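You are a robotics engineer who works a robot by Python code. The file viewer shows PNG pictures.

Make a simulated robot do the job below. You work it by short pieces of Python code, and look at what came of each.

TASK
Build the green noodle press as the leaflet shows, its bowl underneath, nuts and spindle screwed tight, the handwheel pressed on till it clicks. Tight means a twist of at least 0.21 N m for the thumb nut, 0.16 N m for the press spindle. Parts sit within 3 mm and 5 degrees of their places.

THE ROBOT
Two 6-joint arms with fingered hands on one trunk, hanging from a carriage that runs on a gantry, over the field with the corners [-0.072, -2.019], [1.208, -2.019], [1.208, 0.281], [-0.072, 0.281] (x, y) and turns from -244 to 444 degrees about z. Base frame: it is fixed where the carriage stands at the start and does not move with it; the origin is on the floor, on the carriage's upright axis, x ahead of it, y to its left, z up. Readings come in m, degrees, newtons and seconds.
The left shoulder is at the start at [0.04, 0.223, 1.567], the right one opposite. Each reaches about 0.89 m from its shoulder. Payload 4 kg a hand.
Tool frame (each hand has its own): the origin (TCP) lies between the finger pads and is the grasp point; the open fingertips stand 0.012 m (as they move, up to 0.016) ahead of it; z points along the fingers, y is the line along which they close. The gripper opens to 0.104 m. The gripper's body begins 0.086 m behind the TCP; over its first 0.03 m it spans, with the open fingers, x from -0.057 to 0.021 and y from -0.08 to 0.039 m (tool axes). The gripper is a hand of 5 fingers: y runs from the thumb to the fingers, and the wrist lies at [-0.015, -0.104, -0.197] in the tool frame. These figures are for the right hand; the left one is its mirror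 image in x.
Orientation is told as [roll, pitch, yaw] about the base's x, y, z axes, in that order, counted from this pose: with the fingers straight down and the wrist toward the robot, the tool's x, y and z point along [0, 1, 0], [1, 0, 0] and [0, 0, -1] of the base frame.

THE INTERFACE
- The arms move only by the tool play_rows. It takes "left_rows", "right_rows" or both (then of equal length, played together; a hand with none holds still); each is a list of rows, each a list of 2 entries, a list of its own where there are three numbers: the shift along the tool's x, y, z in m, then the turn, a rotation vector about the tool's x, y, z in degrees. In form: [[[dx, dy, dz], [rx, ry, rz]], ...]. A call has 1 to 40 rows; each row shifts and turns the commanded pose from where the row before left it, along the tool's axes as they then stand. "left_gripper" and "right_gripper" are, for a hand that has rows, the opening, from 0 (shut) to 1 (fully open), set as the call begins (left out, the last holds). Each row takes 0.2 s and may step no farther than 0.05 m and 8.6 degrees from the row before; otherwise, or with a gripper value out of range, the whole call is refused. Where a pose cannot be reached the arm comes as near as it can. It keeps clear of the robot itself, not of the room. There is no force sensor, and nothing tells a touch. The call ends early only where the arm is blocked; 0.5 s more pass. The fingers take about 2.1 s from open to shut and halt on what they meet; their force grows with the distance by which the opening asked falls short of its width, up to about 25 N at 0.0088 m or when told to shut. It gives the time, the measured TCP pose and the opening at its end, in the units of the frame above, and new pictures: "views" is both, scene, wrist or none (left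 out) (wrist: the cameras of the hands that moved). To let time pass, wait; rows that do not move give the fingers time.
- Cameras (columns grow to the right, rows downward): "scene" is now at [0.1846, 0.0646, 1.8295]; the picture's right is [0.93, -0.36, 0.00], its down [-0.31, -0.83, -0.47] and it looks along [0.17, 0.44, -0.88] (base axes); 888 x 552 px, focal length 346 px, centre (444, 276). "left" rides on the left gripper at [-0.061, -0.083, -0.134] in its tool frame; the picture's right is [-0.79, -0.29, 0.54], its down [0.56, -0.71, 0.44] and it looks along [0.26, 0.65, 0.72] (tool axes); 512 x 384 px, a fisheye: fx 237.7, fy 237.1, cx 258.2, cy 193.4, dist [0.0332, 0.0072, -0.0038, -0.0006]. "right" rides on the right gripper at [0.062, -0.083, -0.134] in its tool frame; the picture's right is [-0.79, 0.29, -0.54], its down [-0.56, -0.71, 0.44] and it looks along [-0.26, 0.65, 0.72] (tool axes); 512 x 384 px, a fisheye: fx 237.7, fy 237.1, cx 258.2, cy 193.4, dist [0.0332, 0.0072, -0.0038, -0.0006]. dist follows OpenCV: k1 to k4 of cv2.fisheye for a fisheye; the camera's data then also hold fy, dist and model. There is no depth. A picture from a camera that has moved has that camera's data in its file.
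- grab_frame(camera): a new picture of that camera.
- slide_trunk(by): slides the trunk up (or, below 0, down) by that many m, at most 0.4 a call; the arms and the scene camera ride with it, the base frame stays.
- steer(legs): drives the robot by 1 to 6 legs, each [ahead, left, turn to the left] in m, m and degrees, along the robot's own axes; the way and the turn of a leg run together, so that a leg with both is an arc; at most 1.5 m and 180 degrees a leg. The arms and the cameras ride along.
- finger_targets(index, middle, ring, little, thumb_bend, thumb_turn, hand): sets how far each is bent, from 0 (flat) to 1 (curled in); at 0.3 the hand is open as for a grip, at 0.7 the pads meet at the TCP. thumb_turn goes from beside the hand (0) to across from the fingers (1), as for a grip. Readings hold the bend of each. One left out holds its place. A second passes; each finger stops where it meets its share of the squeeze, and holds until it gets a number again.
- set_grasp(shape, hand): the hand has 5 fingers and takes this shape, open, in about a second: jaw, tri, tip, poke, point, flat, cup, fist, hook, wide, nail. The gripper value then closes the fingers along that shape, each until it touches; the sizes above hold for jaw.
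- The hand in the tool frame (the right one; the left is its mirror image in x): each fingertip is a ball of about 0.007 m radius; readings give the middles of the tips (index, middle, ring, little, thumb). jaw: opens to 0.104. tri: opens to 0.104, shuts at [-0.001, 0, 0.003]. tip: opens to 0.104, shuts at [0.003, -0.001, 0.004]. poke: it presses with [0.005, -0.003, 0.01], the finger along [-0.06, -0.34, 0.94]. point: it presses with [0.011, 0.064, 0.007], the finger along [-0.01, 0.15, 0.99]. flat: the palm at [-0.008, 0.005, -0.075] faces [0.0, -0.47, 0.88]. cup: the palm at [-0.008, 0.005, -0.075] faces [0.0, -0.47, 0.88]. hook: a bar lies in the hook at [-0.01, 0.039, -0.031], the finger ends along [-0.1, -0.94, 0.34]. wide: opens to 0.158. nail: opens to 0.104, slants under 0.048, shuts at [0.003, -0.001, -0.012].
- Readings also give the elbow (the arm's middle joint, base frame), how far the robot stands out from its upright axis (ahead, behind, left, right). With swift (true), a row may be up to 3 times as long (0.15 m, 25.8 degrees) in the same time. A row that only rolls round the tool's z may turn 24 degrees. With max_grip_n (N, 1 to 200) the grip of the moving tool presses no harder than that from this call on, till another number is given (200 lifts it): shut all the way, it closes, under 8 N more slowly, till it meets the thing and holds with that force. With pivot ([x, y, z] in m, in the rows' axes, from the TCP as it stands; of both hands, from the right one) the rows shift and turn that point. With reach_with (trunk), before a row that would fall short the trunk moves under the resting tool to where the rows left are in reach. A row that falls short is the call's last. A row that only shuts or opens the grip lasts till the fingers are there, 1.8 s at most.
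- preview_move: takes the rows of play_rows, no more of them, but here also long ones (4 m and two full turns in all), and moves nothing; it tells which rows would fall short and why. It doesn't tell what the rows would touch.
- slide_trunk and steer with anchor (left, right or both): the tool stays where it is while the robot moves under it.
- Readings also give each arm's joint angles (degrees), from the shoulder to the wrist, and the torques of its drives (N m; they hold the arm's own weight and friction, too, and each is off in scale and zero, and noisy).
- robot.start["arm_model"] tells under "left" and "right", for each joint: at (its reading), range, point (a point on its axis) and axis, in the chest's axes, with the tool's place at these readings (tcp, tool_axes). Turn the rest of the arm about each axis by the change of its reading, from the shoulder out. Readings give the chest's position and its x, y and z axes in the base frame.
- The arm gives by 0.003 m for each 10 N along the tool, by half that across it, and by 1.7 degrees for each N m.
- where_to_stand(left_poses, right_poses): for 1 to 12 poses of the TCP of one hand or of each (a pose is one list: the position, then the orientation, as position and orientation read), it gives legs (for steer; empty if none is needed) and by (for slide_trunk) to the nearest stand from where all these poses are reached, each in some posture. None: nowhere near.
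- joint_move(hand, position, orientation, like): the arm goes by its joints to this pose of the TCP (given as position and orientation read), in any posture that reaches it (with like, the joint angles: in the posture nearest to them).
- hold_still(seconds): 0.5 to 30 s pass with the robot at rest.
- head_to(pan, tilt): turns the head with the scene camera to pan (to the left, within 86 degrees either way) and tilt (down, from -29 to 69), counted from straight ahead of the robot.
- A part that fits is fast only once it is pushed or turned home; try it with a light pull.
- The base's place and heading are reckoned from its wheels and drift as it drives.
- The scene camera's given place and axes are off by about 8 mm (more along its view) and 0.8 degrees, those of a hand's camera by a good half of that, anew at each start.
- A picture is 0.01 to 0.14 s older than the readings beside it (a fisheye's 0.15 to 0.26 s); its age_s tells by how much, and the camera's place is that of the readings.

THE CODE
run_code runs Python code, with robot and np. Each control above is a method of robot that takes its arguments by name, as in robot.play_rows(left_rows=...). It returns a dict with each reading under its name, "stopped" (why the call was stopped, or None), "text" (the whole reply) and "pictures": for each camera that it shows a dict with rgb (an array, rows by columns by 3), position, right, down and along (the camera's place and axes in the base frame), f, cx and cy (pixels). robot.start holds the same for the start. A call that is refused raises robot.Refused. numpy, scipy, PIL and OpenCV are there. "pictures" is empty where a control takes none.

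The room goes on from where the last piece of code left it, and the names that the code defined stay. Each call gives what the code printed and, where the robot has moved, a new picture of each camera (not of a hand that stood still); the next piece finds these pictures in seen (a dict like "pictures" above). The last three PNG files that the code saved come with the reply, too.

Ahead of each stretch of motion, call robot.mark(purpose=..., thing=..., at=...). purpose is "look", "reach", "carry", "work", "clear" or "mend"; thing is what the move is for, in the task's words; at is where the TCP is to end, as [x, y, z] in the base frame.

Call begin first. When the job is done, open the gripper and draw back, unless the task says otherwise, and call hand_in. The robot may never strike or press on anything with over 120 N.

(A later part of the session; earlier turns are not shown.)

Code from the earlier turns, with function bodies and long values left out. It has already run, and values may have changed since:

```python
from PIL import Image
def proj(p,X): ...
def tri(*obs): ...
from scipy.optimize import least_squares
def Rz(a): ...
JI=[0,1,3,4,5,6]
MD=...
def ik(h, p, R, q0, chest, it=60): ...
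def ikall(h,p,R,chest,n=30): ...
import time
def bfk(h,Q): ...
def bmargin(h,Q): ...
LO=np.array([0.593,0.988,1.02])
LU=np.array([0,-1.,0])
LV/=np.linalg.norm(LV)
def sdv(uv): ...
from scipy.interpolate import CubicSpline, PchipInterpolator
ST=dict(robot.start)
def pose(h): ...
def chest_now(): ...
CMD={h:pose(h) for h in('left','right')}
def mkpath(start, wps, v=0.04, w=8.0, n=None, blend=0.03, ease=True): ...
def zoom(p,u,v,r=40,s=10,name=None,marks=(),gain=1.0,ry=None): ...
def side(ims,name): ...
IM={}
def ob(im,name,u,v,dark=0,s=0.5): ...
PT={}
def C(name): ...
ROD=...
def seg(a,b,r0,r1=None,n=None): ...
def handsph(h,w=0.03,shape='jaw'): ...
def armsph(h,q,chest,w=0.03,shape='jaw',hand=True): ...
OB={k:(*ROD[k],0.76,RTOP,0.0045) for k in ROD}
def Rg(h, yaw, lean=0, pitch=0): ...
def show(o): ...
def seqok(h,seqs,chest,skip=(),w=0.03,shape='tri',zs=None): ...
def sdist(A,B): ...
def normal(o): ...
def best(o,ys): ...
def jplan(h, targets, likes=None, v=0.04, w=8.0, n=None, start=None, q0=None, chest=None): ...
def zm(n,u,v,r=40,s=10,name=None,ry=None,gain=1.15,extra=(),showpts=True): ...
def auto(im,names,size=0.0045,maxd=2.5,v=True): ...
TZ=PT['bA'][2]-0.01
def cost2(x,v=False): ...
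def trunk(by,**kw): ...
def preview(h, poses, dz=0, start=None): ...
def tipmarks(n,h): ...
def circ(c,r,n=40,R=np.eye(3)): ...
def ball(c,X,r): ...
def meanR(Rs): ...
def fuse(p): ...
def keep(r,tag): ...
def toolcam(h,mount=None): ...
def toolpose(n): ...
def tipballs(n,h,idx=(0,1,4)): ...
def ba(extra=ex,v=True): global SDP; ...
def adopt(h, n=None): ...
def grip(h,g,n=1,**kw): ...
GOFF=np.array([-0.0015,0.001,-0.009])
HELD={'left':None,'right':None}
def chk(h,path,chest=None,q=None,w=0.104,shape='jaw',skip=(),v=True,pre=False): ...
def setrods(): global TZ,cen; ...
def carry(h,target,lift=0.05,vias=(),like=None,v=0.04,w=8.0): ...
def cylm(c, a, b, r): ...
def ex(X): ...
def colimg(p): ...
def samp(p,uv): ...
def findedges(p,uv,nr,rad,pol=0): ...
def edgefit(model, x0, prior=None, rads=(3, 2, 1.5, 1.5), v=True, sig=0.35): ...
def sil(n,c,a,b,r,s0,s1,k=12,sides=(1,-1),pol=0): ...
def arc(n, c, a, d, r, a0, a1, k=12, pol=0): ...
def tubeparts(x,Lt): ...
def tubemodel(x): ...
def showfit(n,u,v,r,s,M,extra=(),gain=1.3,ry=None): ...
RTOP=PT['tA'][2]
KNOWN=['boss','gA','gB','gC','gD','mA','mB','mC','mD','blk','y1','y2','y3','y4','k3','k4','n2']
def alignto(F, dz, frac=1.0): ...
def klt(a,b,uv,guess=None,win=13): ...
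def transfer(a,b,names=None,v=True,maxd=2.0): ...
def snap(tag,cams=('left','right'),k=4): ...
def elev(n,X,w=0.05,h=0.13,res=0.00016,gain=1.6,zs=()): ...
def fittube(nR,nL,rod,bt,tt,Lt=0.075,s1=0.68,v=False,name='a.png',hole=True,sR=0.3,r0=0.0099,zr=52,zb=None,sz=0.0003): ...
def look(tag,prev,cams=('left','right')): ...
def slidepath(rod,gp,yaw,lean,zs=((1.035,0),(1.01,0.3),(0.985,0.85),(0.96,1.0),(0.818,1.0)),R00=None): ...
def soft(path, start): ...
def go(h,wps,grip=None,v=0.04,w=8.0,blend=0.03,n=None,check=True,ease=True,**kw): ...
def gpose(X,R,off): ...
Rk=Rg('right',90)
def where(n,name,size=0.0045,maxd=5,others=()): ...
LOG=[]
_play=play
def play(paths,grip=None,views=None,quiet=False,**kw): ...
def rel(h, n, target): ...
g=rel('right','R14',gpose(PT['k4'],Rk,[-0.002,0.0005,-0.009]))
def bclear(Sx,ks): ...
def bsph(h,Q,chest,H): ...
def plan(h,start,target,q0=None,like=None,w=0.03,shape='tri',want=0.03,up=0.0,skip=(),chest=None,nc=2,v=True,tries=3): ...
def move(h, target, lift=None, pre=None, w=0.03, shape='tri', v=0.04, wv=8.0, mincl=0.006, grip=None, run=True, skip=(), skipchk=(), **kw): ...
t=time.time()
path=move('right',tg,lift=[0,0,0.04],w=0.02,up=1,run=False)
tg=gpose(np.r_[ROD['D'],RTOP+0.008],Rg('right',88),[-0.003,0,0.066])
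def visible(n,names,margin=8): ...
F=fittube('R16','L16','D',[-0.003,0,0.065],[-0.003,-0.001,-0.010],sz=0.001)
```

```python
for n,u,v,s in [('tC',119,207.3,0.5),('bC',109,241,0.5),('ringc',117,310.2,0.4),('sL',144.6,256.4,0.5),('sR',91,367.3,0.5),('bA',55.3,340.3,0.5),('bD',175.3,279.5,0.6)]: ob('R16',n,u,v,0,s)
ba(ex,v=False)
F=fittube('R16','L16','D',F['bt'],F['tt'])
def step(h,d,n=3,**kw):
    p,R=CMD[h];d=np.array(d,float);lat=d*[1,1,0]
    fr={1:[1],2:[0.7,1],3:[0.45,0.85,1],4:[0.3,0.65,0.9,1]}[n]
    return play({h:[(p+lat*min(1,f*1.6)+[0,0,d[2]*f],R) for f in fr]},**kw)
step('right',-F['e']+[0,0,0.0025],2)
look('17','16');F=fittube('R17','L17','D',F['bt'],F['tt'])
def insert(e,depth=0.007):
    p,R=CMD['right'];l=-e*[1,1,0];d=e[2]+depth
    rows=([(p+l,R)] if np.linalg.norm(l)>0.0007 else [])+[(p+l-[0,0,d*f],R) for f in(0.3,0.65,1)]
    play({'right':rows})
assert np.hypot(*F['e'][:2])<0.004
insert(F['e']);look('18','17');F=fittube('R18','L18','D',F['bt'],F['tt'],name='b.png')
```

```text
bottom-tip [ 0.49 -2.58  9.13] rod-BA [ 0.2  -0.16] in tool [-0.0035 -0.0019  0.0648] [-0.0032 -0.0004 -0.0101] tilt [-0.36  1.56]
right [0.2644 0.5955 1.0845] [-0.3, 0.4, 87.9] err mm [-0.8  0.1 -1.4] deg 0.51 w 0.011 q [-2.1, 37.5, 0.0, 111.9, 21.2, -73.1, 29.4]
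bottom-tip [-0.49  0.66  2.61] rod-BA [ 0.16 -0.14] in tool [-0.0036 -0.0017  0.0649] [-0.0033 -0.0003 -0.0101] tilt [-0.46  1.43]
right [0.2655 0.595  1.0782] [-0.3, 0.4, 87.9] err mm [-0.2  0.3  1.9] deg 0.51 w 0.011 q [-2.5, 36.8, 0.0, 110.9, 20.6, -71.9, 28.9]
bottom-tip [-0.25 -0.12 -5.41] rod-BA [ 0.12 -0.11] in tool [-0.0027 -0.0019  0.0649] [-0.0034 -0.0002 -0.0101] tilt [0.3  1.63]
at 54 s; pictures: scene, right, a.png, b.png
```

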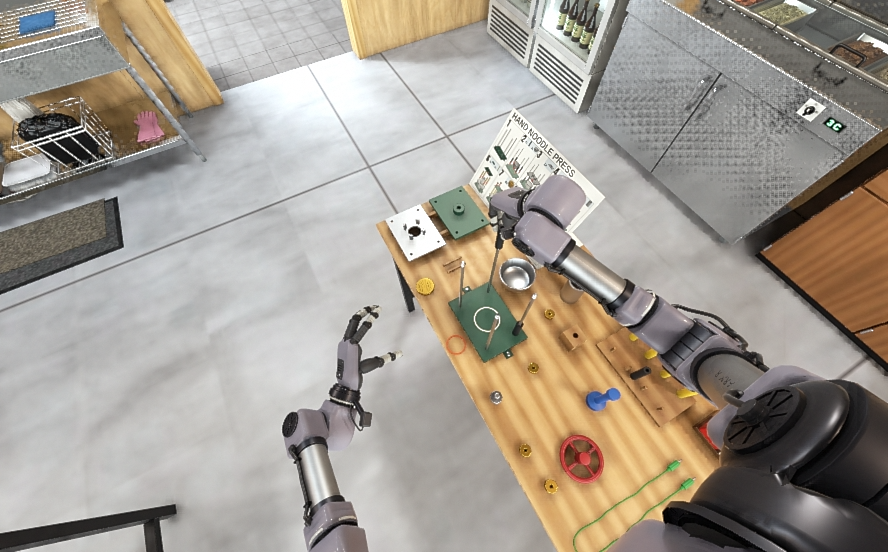

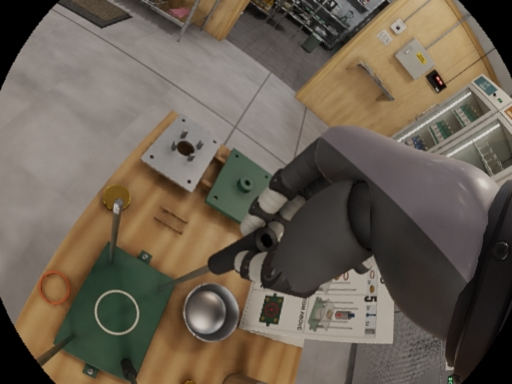

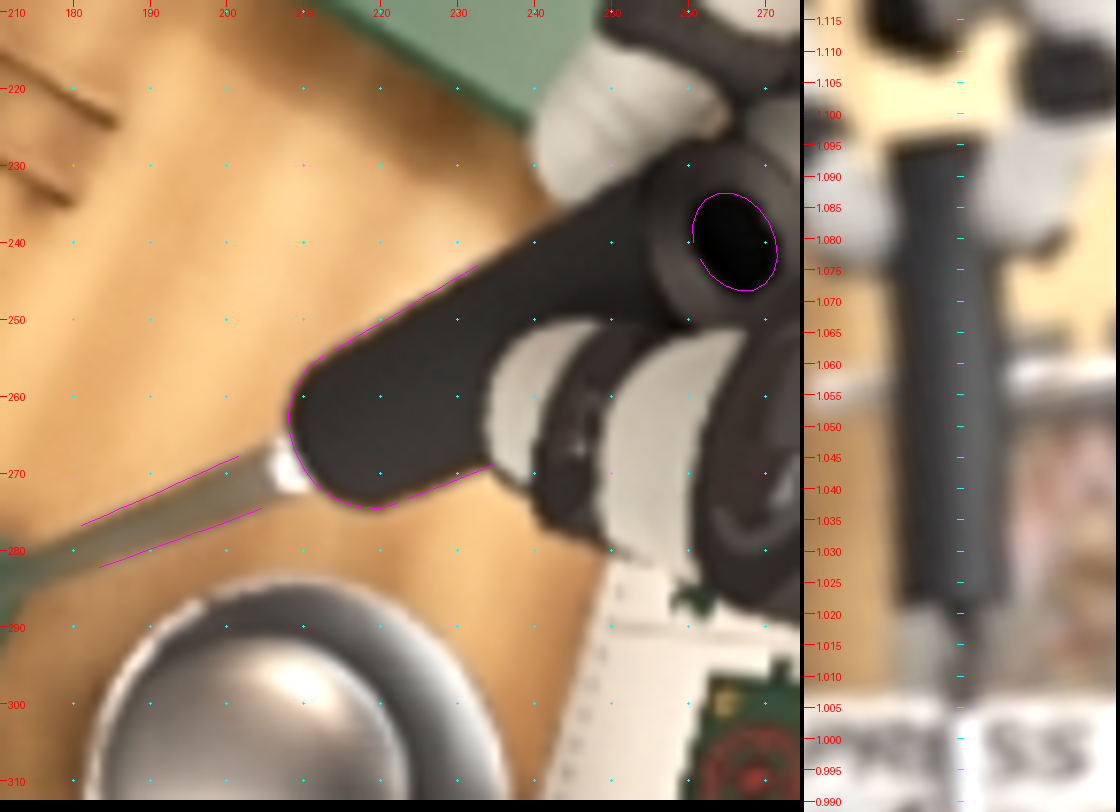

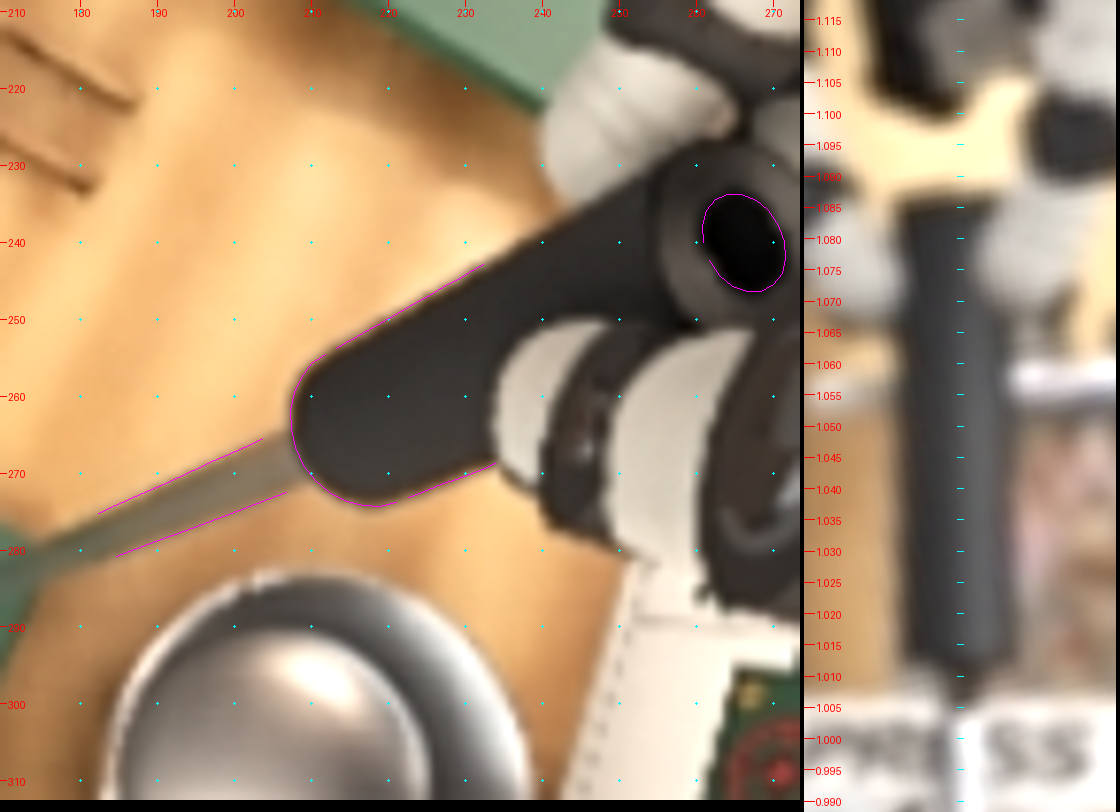

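```python
def slidedown(rod,yaw,lean,run=True,zend=None,yaw0=None):
    gp=F['tt']+(F['bt']-F['tt'])*((0.0035-F['tt'][2])/(F['bt'][2]-F['tt'][2]));zb=PT['bA'][2]+F['bt'][2]-0.0035
    wp=slidepath(rod,gp,yaw,lean,zs=((1.035,0),(1.01,0.3),(0.985,0.85),(0.96,1.0),(zend or zb,1.0)))
    if yaw0 is not None:
        R=Rg('right',yaw0);wp[0]=(np.r_[ROD[rod],1.035]-R@gp,R)
    path=soft(mkpath(CMD['right'],wp,v=0.018,w=5,blend=0.008),CMD['right']);HELD['right']=None
    c=chk('right',path,w=0.02,shape='tri',skip=(rod,),pre=True)
    if run:
        assert c['ok'] and c['cl']>0.008 and c['step']<20
        play({'right':path},max_grip_n=5)
    return c
for yaw in(85,88,92): slidedown('D',yaw,32,False)
```

```text
chk right n 20 err 0.0001 margin 34 step 8 clear 0.009 bowl row 19 end [ 15.  29.   0.  39.  89. -36. -36.]  | every row is in reach
chk right n 20 err 0.0001 margin 30 step 9 clear 0.009 bowl row 19 end [ 19.  29.   0.  32.  92. -40. -44.]  | every row is in reach
chk right n 20 err 0.0044 margin 20 step 15 clear 0.012 bowl row 19 end [ 23.  29.   0.  26.  94. -44. -51.]  | right hand would fall short: row 19 (row 19: the arm is stretched; short by 0.003 m and 0.0 degrees; the last pose is in reach with the trunk moved by -0.1 m; with reach_with the robot looks for a place from which the rows are in reach)
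at 54 s; pictures: scene
```

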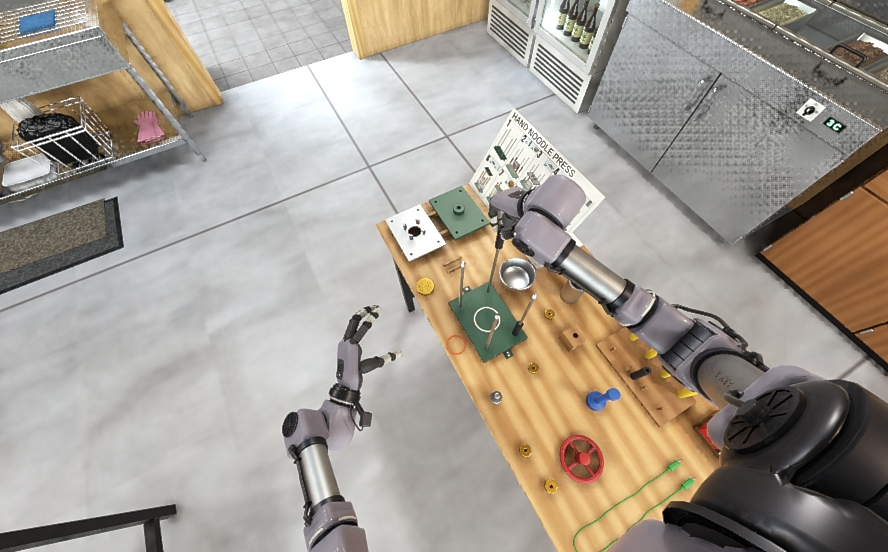

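```python
def fitcirc(c0,r0,views,rads=(4,3,2,1.5),v=True,zs=None):
    # views: (name,a0,a1[,pol]) ; level circle
    cs={w[0]:C(w[0]) for w in views}
    def model(x): return sum([arc(w[0],cs[w[0]],x[:3],np.array([0,0,1.]),x[3],w[1],w[2],max(6,int((w[2]-w[1])/10)),w[3] if len(w)>3 else 0) for w in views],[])
    x=edgefit(model,np.r_[c0,r0],prior=(lambda y:[(y[2]-c0[2])/zs]) if zs else None,rads=rads,v=v);return x,model(x)
def showc(views,X,rs,size=0.08,px=380,name='a.png',gain=1.2,extra=None):
    ims=[]
    for n in views:
        c=C(n);uv=proj(c,X);r=int(size*c['f']/np.linalg.norm(X-c['position']))+2
        ims.append(zoom(IM[n],*uv,r,px/2/r,marks=[proj(c,circ(a[:3],a[3])) for a in rs]+(extra(c) if extra else []),gain=gain))
    side(ims,name)
X,_=tri((C('R16'),208.3,310.7),(C('R9'),179.3,203.5),(C('L1'),389,281.5),(C('L9'),386,325));print(X,_)
bowl,M=fitcirc(X,0.055,[('R16',0,350),('R9',60,300),('L1',0,350),('L4',60,300),('R7',100,260)],rads=(2,1.5,1.5))
showc(['R16','R9','L9','R7'],bowl[:3]-[0,0,0.02],[bowl,np.r_[bowl[:2],TZ,0.04]])
```

```text
[0.368  0.5877 0.7859] [0.0003, 0.0007, 0.0006, 0.0003]
fit mm [366.22 585.64 792.21  52.57] sd [0.17 0.14 0.32 0.11] rms 1.35
at 54 s; pictures: a.png
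```

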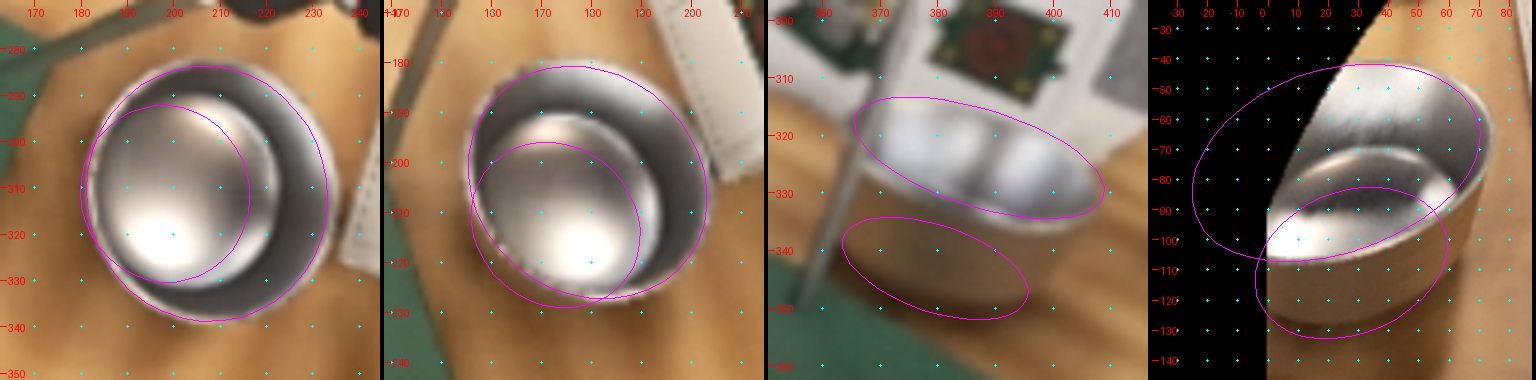

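```python
OB['bowl']=(0.368,0.5875,TZ,0.789,0.056)
def handsph(h,w=0.03,shape='jaw'):
    o=w/2+0.007;S_=[]
    for x in(0.005,-0.017,-0.04): S_.append(seg((x,-0.055,-0.125),(x,0.022,-0.08),0.02,0.018))
    for i,(x,xt,zt) in enumerate(((0.012,0.008,0.004),(-0.01,-0.01,0.004),(-0.03,-0.028,0),(-0.049,-0.05,-0.014))):
        pip=(x,0.026+0.52*o,-0.035+0.5*min(zt,0))
        if shape=='jaw' or i<2: S_+=[seg((x,0.03,-0.07),pip,0.011,0.01),seg(pip,(xt,o,zt),0.01,0.007)]
        else: pip=(x,0.015,-0.024-0.007*(i-2));S_+=[seg((x,0.03,-0.07),pip,0.011,0.01),seg(pip,(x+0.004,-0.008,-0.04),0.01,0.008)]
    S_+=[seg((0,-0.04,-0.095),(0,-0.032-0.35*o,-0.05),0.02,0.014),seg((0,-0.032-0.35*o,-0.05),(0,-o,0.003),0.013,0.007)]
    S_+=[seg((0.062,-0.088,-0.14),(0.062,-0.088,-0.14),0.02),seg((0.062,-0.088,-0.14),(0.01,-0.085,-0.165),0.01),seg((-0.015,-0.0713,-0.1533),(-0.015,-0.112,-0.207),0.042)]
    S_=np.vstack(S_)
    if h=='left':S_[:,0]*=-1
    return S_
slidedown('D',87,30)
snap('19');robot.mark(purpose='clear',thing='black spacer',at=(CMD['right'][0]+[0.03,0,0.04]).tolist())
grip('right',0.38);OB['sD']=(*ROD['D'],0.75,0.825,0.01)
snap('20',('left',))
side([elev('L19',np.r_[ROD['D'],0.8],w=0.12,h=0.16,res=0.00024),elev('L20',np.r_[ROD['D'],0.8],w=0.12,h=0.16,res=0.00024)],'a.png')
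for y in(0,10,20,30): print(y,show(normal(seqok('right',[[(PT['k1']+[0,0,0.04],Rg('right',y)),(PT['k1']-[0,0,0.012],Rg('right',y))]],chest_now(),skip=('k1',)))))
```

```text
chk right n 20 err 0.0001 margin 34 step 8 clear 0.020 bowl row 19 end [ 14.  28.   0.  41.  86. -36. -35.]  | every row is in reach
right [0.2673 0.592  0.8179] [30.1, 0.3, 87.1] err mm [-0.3 -1.3  1.1] deg 0.33 w 0.011 q [14.3, 28.5, 0.0, 41.6, 84.7, -36.3, -34.2]
w 0.0402 tips [[0.0076, 0.0276, 0.0037], [-0.01, 0.0269, 0.0029], [-0.0262, -0.0068, -0.0568], [-0.0418, -0.0098, -0.0619], [-0.0003, -0.0281, 0.0031]] bend [0.55, 0.55, 0.95, 0.97, 0.55, 1.0] t 60.0
0 #|
10 #|
20 #|
30 #|
at 60 s; pictures: scene, right, a.png
```

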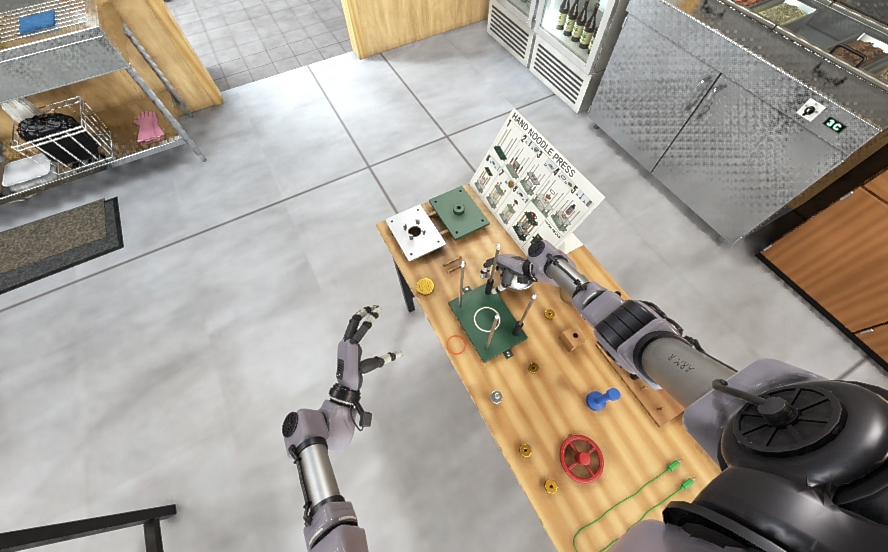

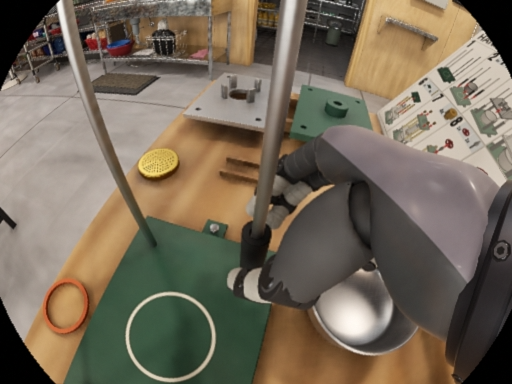

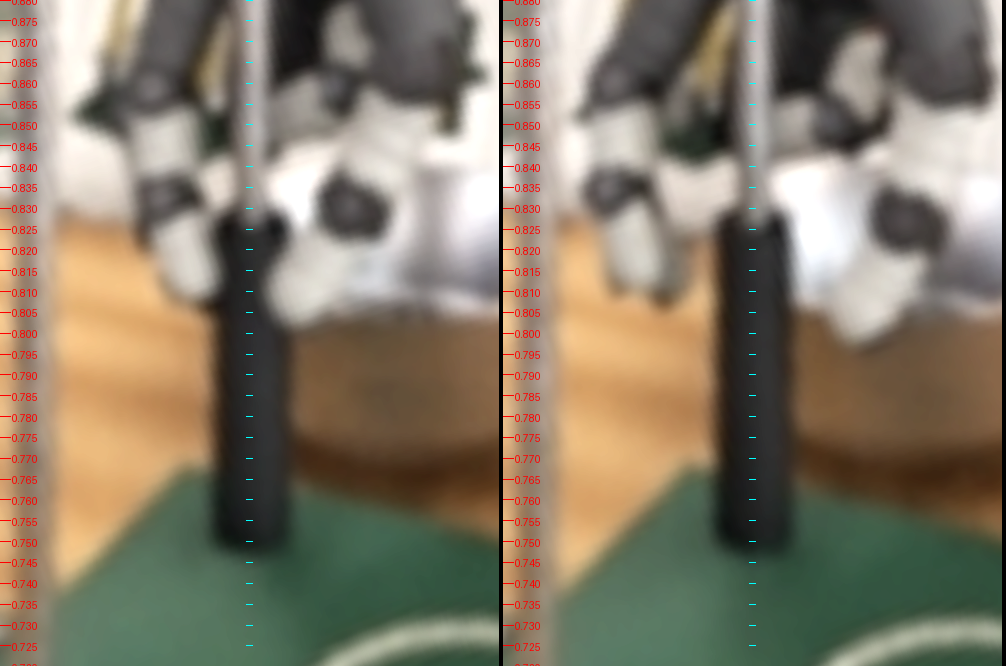

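```python
Rk=Rg('right',12);p,R=CMD['right']
robot.mark(purpose='reach',thing='black spacer',at=(PT['k1']-[0,0,0.009]).tolist())
move('right',gpose(PT['k1']+[0,0,0.028],Rk,GOFF),lift=-0.04*R[:,2]+[0.012,0,0],pre=[0,0,0.025],w=0.042,mincl=0.004)
snap('21',('right',));where('R21','k1',others=visible('R21',['blk','n1']))
zm('R21',200,240,120,5,'a.png',ry=100,extra=tipballs('R21','right'))
```

```text
chk right n 16 err 0.0001 margin 43 step 12 clear 0.011 sD row 0 end [-19.  38.   0.  60.  -1. -45. 103.]  | every row is in reach
right [0.5699 0.3831 0.8361] [-0.6, 0.0, 12.3] err mm [-0.1 -0.7  1.8] deg 0.67 w 0.0409 q [-19.8, 38.2, 0.0, 60.8, -0.2, -46.2, 102.9]
R21 k1(-2.6,1.4)
k1 in tool [0.0015 0.0004 0.0228] tool-cmd [ 0.7 -2.1  3.7]
at 64 s; pictures: scene, right, a.png
```

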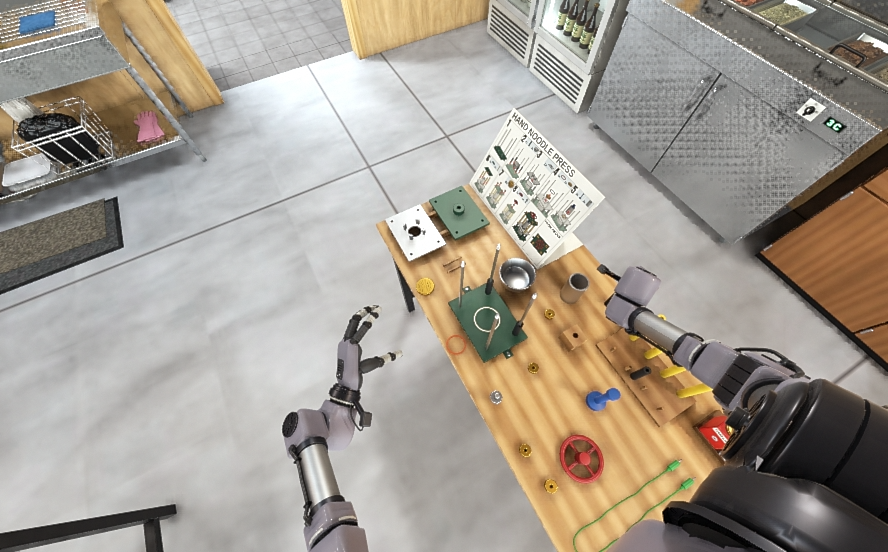

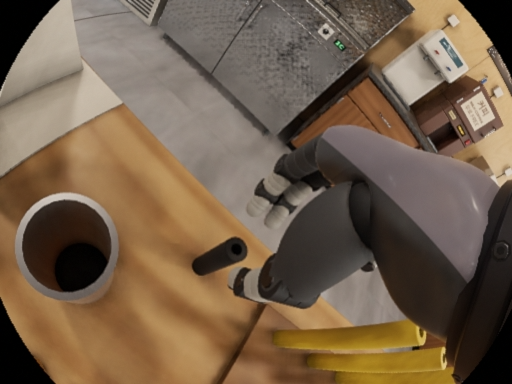

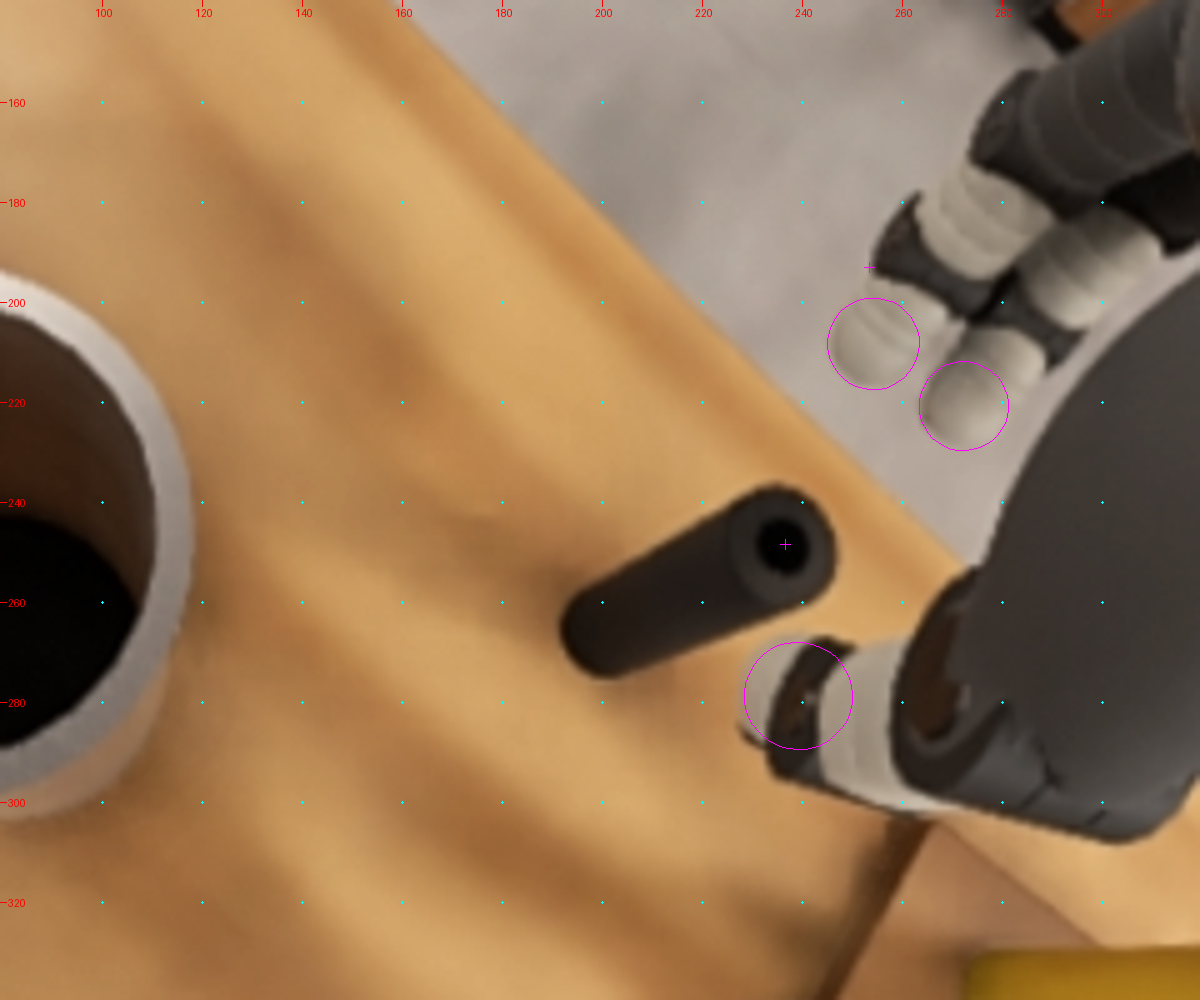

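```python
g=rel('right','R21',gpose(PT['k1'],Rk,[-0.002,0.0005,-0.0085]))
go('right',[(g[0]+[0,0,0.016],g[1]),g],v=0.012,blend=0.005)
grip('right',0.0,max_grip_n=8)
snap('22',('right',));del OB['k1'];HELD['right']=seg((-0.003,0,-0.009),(-0.003,0,0.058),0.011)
assert 0.007<ST['right_grip_width']<0.02
robot.mark(purpose='carry',thing='black spacer',at=[*ROD['C'],0.82]);setrods()
tg=gpose(np.r_[ROD['C'],RTOP+0.008],Rg('right',10),[-0.003,-0.001,0.066])
move('right',tg,lift=[0,0,0.05],pre=[0,0,0.012],w=0.02,up=1,mincl=0.003)
snap('23');transfer('L18','L23',v=False)
KNOWN=[k for k in KNOWN if k!='k4']+['n1']
auto('R23',visible('R23',KNOWN),maxd=3);ba(ex,v=False)
F=fittube('R23','L23','C',[-0.003,-0.001,0.066],[-0.003,-0.001,-0.009],sz=0.001)
zm('R23',160,280,150,4.5,'b.png',ry=104)
```

```text
right [0.5699 0.3866 0.8031] [0.1, 0.0, 11.7] err mm [ 0.6 -0.3  0.2] deg 0.54 w 0.0409 q [-11.4, 33.9, 0.0, 46.5, -5.9, -38.5, 102.6]
w 0.0129 tips [[0.0058, 0.0109, 0.004], [-0.01, 0.0153, 0.0043], [-0.026, -0.0075, -0.0554], [-0.0418, -0.0098, -0.0619], [-0.0012, -0.0159, 0.003]] bend [0.67, 0.64, 0.95, 0.96, 0.65, 1.0] t 66.5
chk right n 19 err 0.0001 margin 5 step 11 clear 0.028 barrel row 4 end [  23.   -3.    0.   88.  -42. -108.   80.] held 0.005 C row 18 | every row is in reach
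right [0.1664 0.5956 1.0904] [-0.4, -0.2, 10.2] err mm [-2.4 -0.5 -2.1] deg 0.49 w 0.0129 q [22.7, -2.9, 0.0, 87.0, -42.1, -108.0, 80.1]
R23 boss(0.3,1.1) gA(0.4,1.1) gB(0.4,1.1) gC(0.5,1.4) gD(0.2,1.2) mA(0.4,1.2) mB(0.2,1.1) mD(0.4,1.1) k3(-0.4,0.4) n2(0.2,0.6)
bottom-tip [ 0.64 -1.44  7.77] rod-BA [-0.23 -0.4 ] in tool [-0.0053  0.0001  0.0652] [-0.0048  0.0023 -0.0097] tilt [1.26 0.99]
at 71 s; pictures: scene, right, a.png, b.png
```

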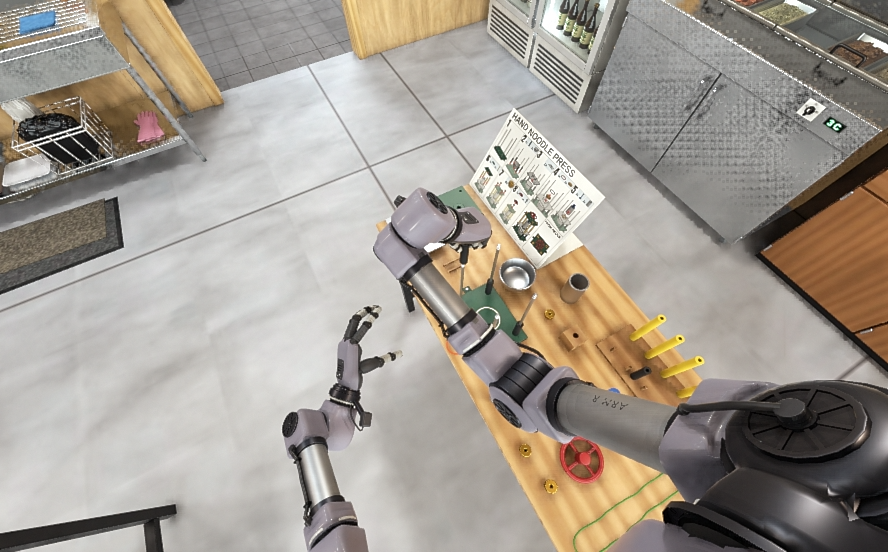

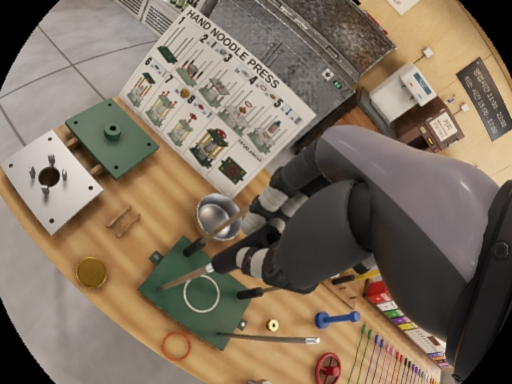

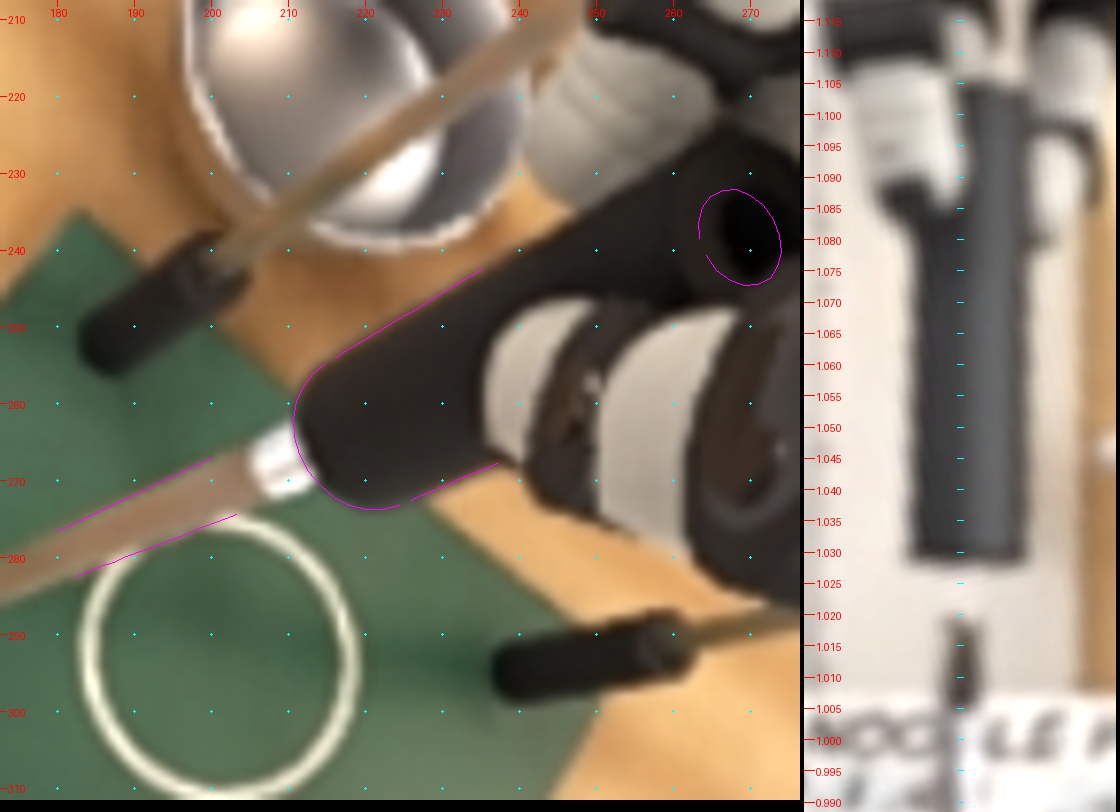

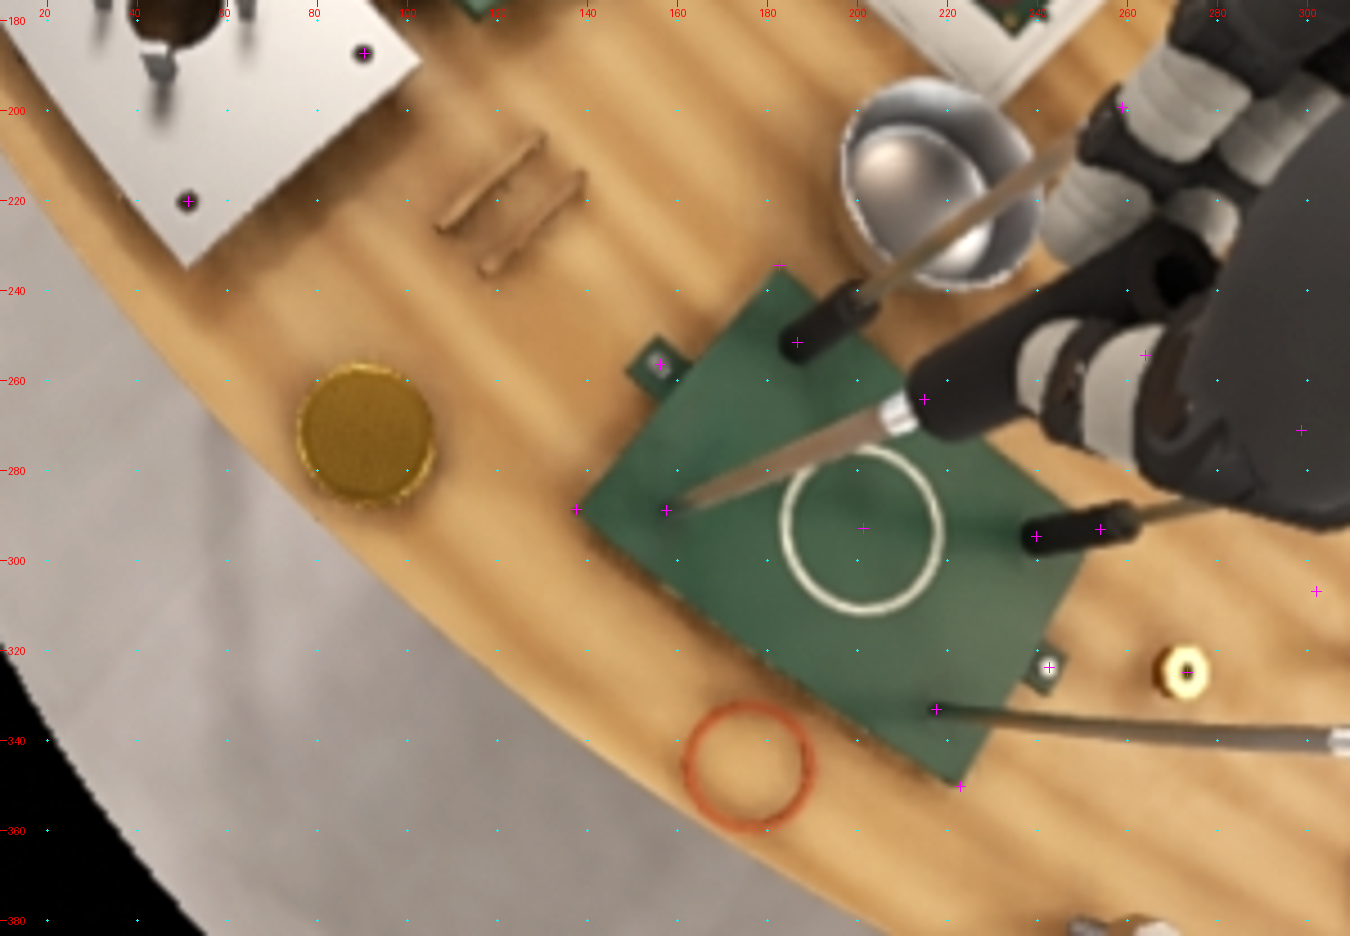

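```python
for n,u,v,s in [('bC',137.3,288.7,0.5),('ringc',201.2,293,0.4),('sL',155.8,256.3,0.5),('sR',242.4,323.8,0.5),('bA',222.6,350.3,0.5),('bD',182.7,234.3,0.5)]: ob('R23',n,u,v,0,s)
ba(ex,v=False)
F=fittube('R23','L23','C',[-0.0055,-0.0005,0.0635],[-0.0058,0.001,-0.0115],zb=1.028)
step('right',-F['e']+[0,0,0.003],2)
look('24','23');F=fittube('R24','L24','C',F['bt'],F['tt'])
assert np.hypot(*F['e'][:2])<0.004
insert(F['e']);look('25','24');F=fittube('R25','L25','C',F['bt'],F['tt'],name='b.png')
for yaw,l in((8,32),(10,30),(12,30),(14,28)): slidedown('C',yaw,l,False)
```

```text
bottom-tip [ 0.11 -1.18  9.73] rod-BA [-0.25 -0.44] in tool [-0.0048 -0.0003  0.0634] [-0.0054  0.0024 -0.0116] tilt [1.79 0.27]
right [0.1677 0.5974 1.0843] [-0.4, -0.2, 10.2] err mm [-1.   0.2 -1.5] deg 0.49 w 0.0129 q [22.5, -2.7, 0.0, 86.1, -41.8, -107.1, 81.0]
 big R6 k3 [-0.1 -1. ]
 big R24 ringc [1.1 0.5]
bottom-tip [ 0.81 -0.25  3.9 ] rod-BA [-0.22 -0.36] in tool [-0.0054 -0.0001  0.0633] [-0.0053  0.002  -0.0116] tilt [1.29 0.67]
right [0.1687 0.5987 1.0733] [-0.4, -0.2, 10.2] err mm [ 0.8  1.2 -1.6] deg 0.49 w 0.0129 q [21.9, -2.7, 0.0, 84.8, -41.4, -105.7, 82.2]
 big R24 ringc [1.1 0.5]
bottom-tip [ 0.38  0.59 -7.58] rod-BA [-0.18 -0.3 ] in tool [-0.0055 -0.0003  0.0633] [-0.0053  0.002  -0.0117] tilt [1.4  0.79]
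chk right n 20 err 0.0000 margin 10 step 6 clear 0.032 A row 19 end [ 10.  -1.   0.  42. -65. -46. 152.]  | every row is in reach
chk right n 20 err 0.0001 margin 10 step 6 clear 0.031 A row 19 end [ 10.  -1.   0.  43. -63. -46. 147.]  | every row is in reach
chk right n 20 err 0.0001 margin 10 step 6 clear 0.027 A row 19 end [  9.  -0.   0.  44. -63. -44. 146.]  | every row is in reach
chk right n 19 err 0.0001 margin 10 step 6 clear 0.028 A row 18 end [  9.  -0.   0.  45. -60. -44. 141.]  | every row is in reach
at 73 s; pictures: scene, right, a.png, b.png
```

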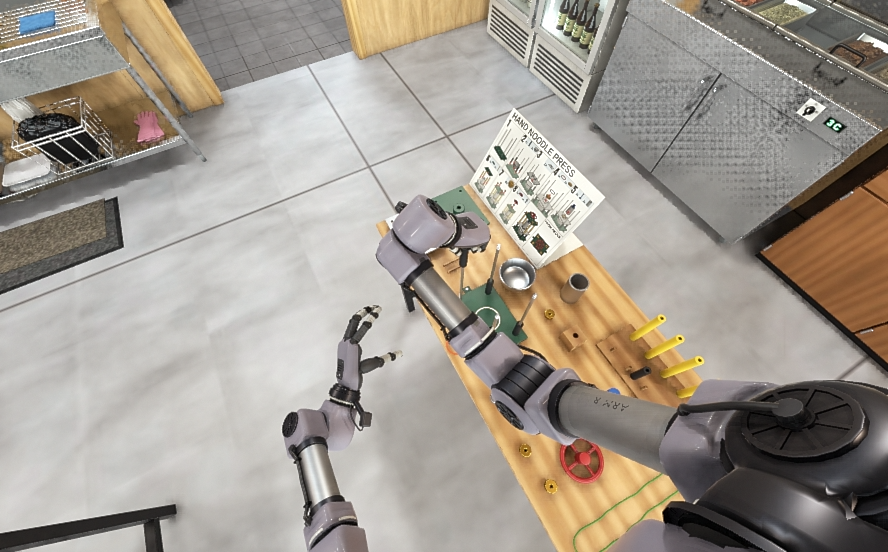

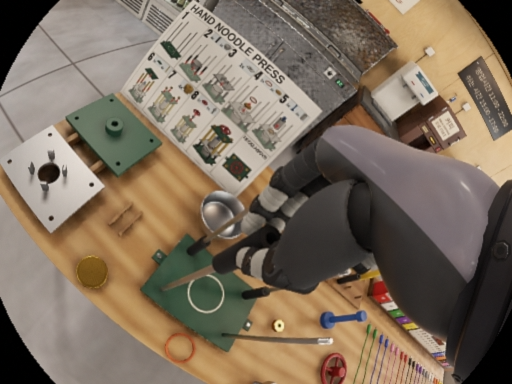

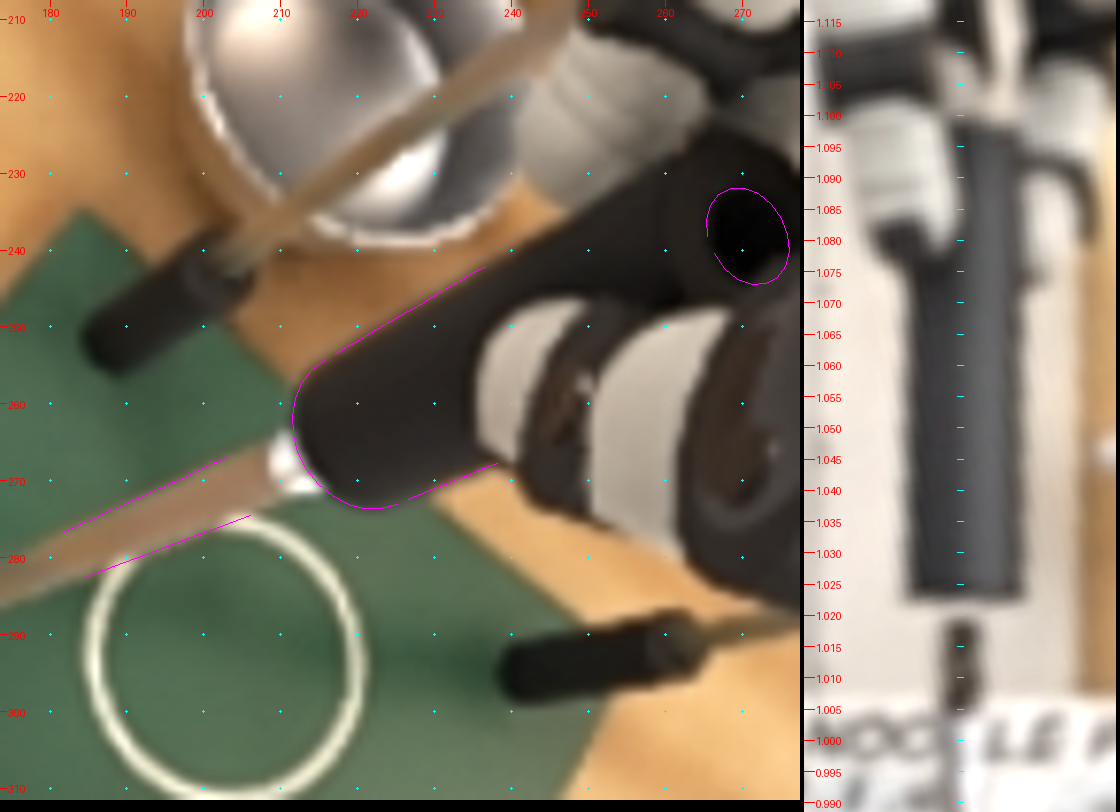

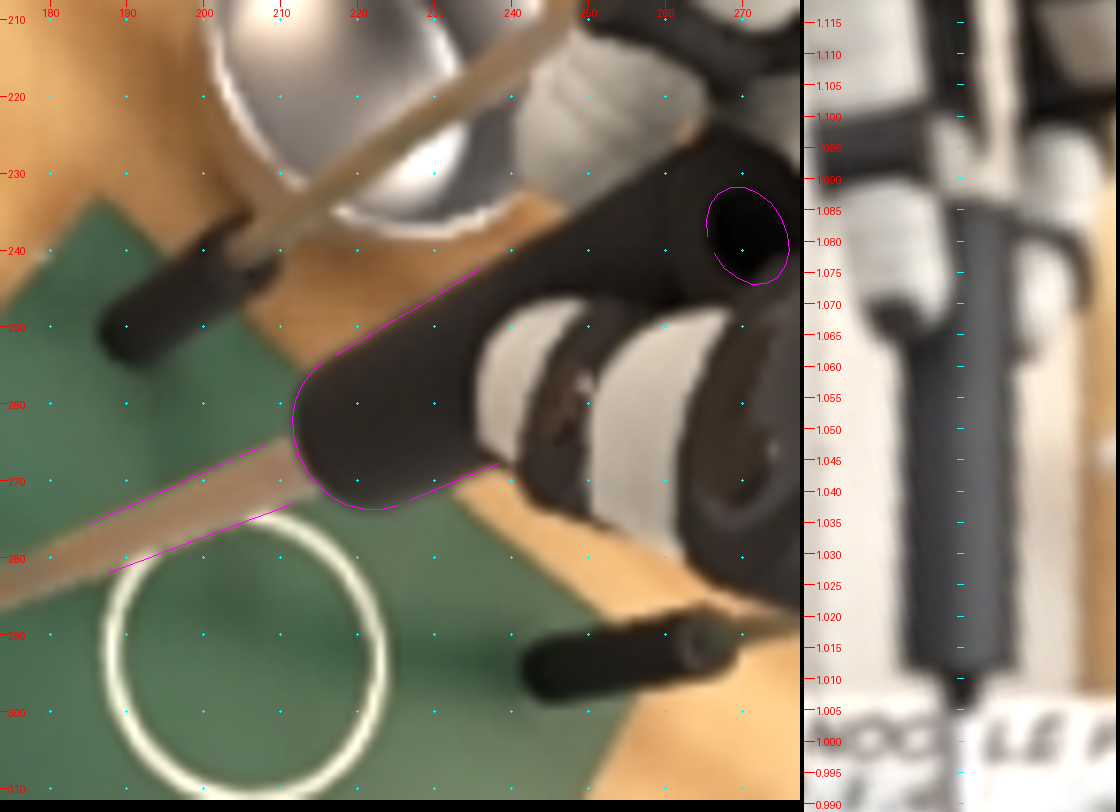

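```python
c=slidedown('C',10,31,False);print(min(sdist(armsph('left',ST['left_joint angles'],chest_now(),0.104),armsph('right',q,chest_now())) for q in c['Q']))
slidedown('C',10,31,zend=PT['bA'][2]+F['bt'][2]-0.0025)
snap('26',('left','right'));robot.mark(purpose='clear',thing='black spacer',at=(CMD['right'][0]+[0.0,-0.03,0.04]).tolist())
grip('right',0.38);OB['sC']=(*ROD['C'],0.75,0.827,0.01)
Image.fromarray(IM['L26']['rgb']).resize((1024,768),Image.BICUBIC).save('a.png')
```

```text
chk right n 20 err 0.0001 margin 10 step 6 clear 0.029 A row 19 end [  9.  -1.   0.  43. -64. -45. 149.]  | every row is in reach
0.0761496928576429
chk right n 20 err 0.0001 margin 10 step 6 clear 0.029 A row 19 end [  9.  -1.   0.  44. -64. -45. 149.]  | every row is in reach
right [0.1661 0.5945 0.8183] [31.0, -0.1, 10.1] err mm [-0.3 -0.9  0.2] deg 0.14 w 0.0137 q [9.1, -0.6, 0.0, 43.8, -63.6, -45.1, 148.2]
w 0.0397 tips [[0.0075, 0.0254, 0.0036], [-0.0099, 0.0272, 0.0028], [-0.0263, -0.007, -0.057], [-0.0422, -0.0102, -0.0623], [-0.0005, -0.0277, 0.0031]] bend [0.55, 0.55, 0.95, 0.96, 0.55, 1.0] t 78.4
at 78 s; pictures: scene, right, a.png
```

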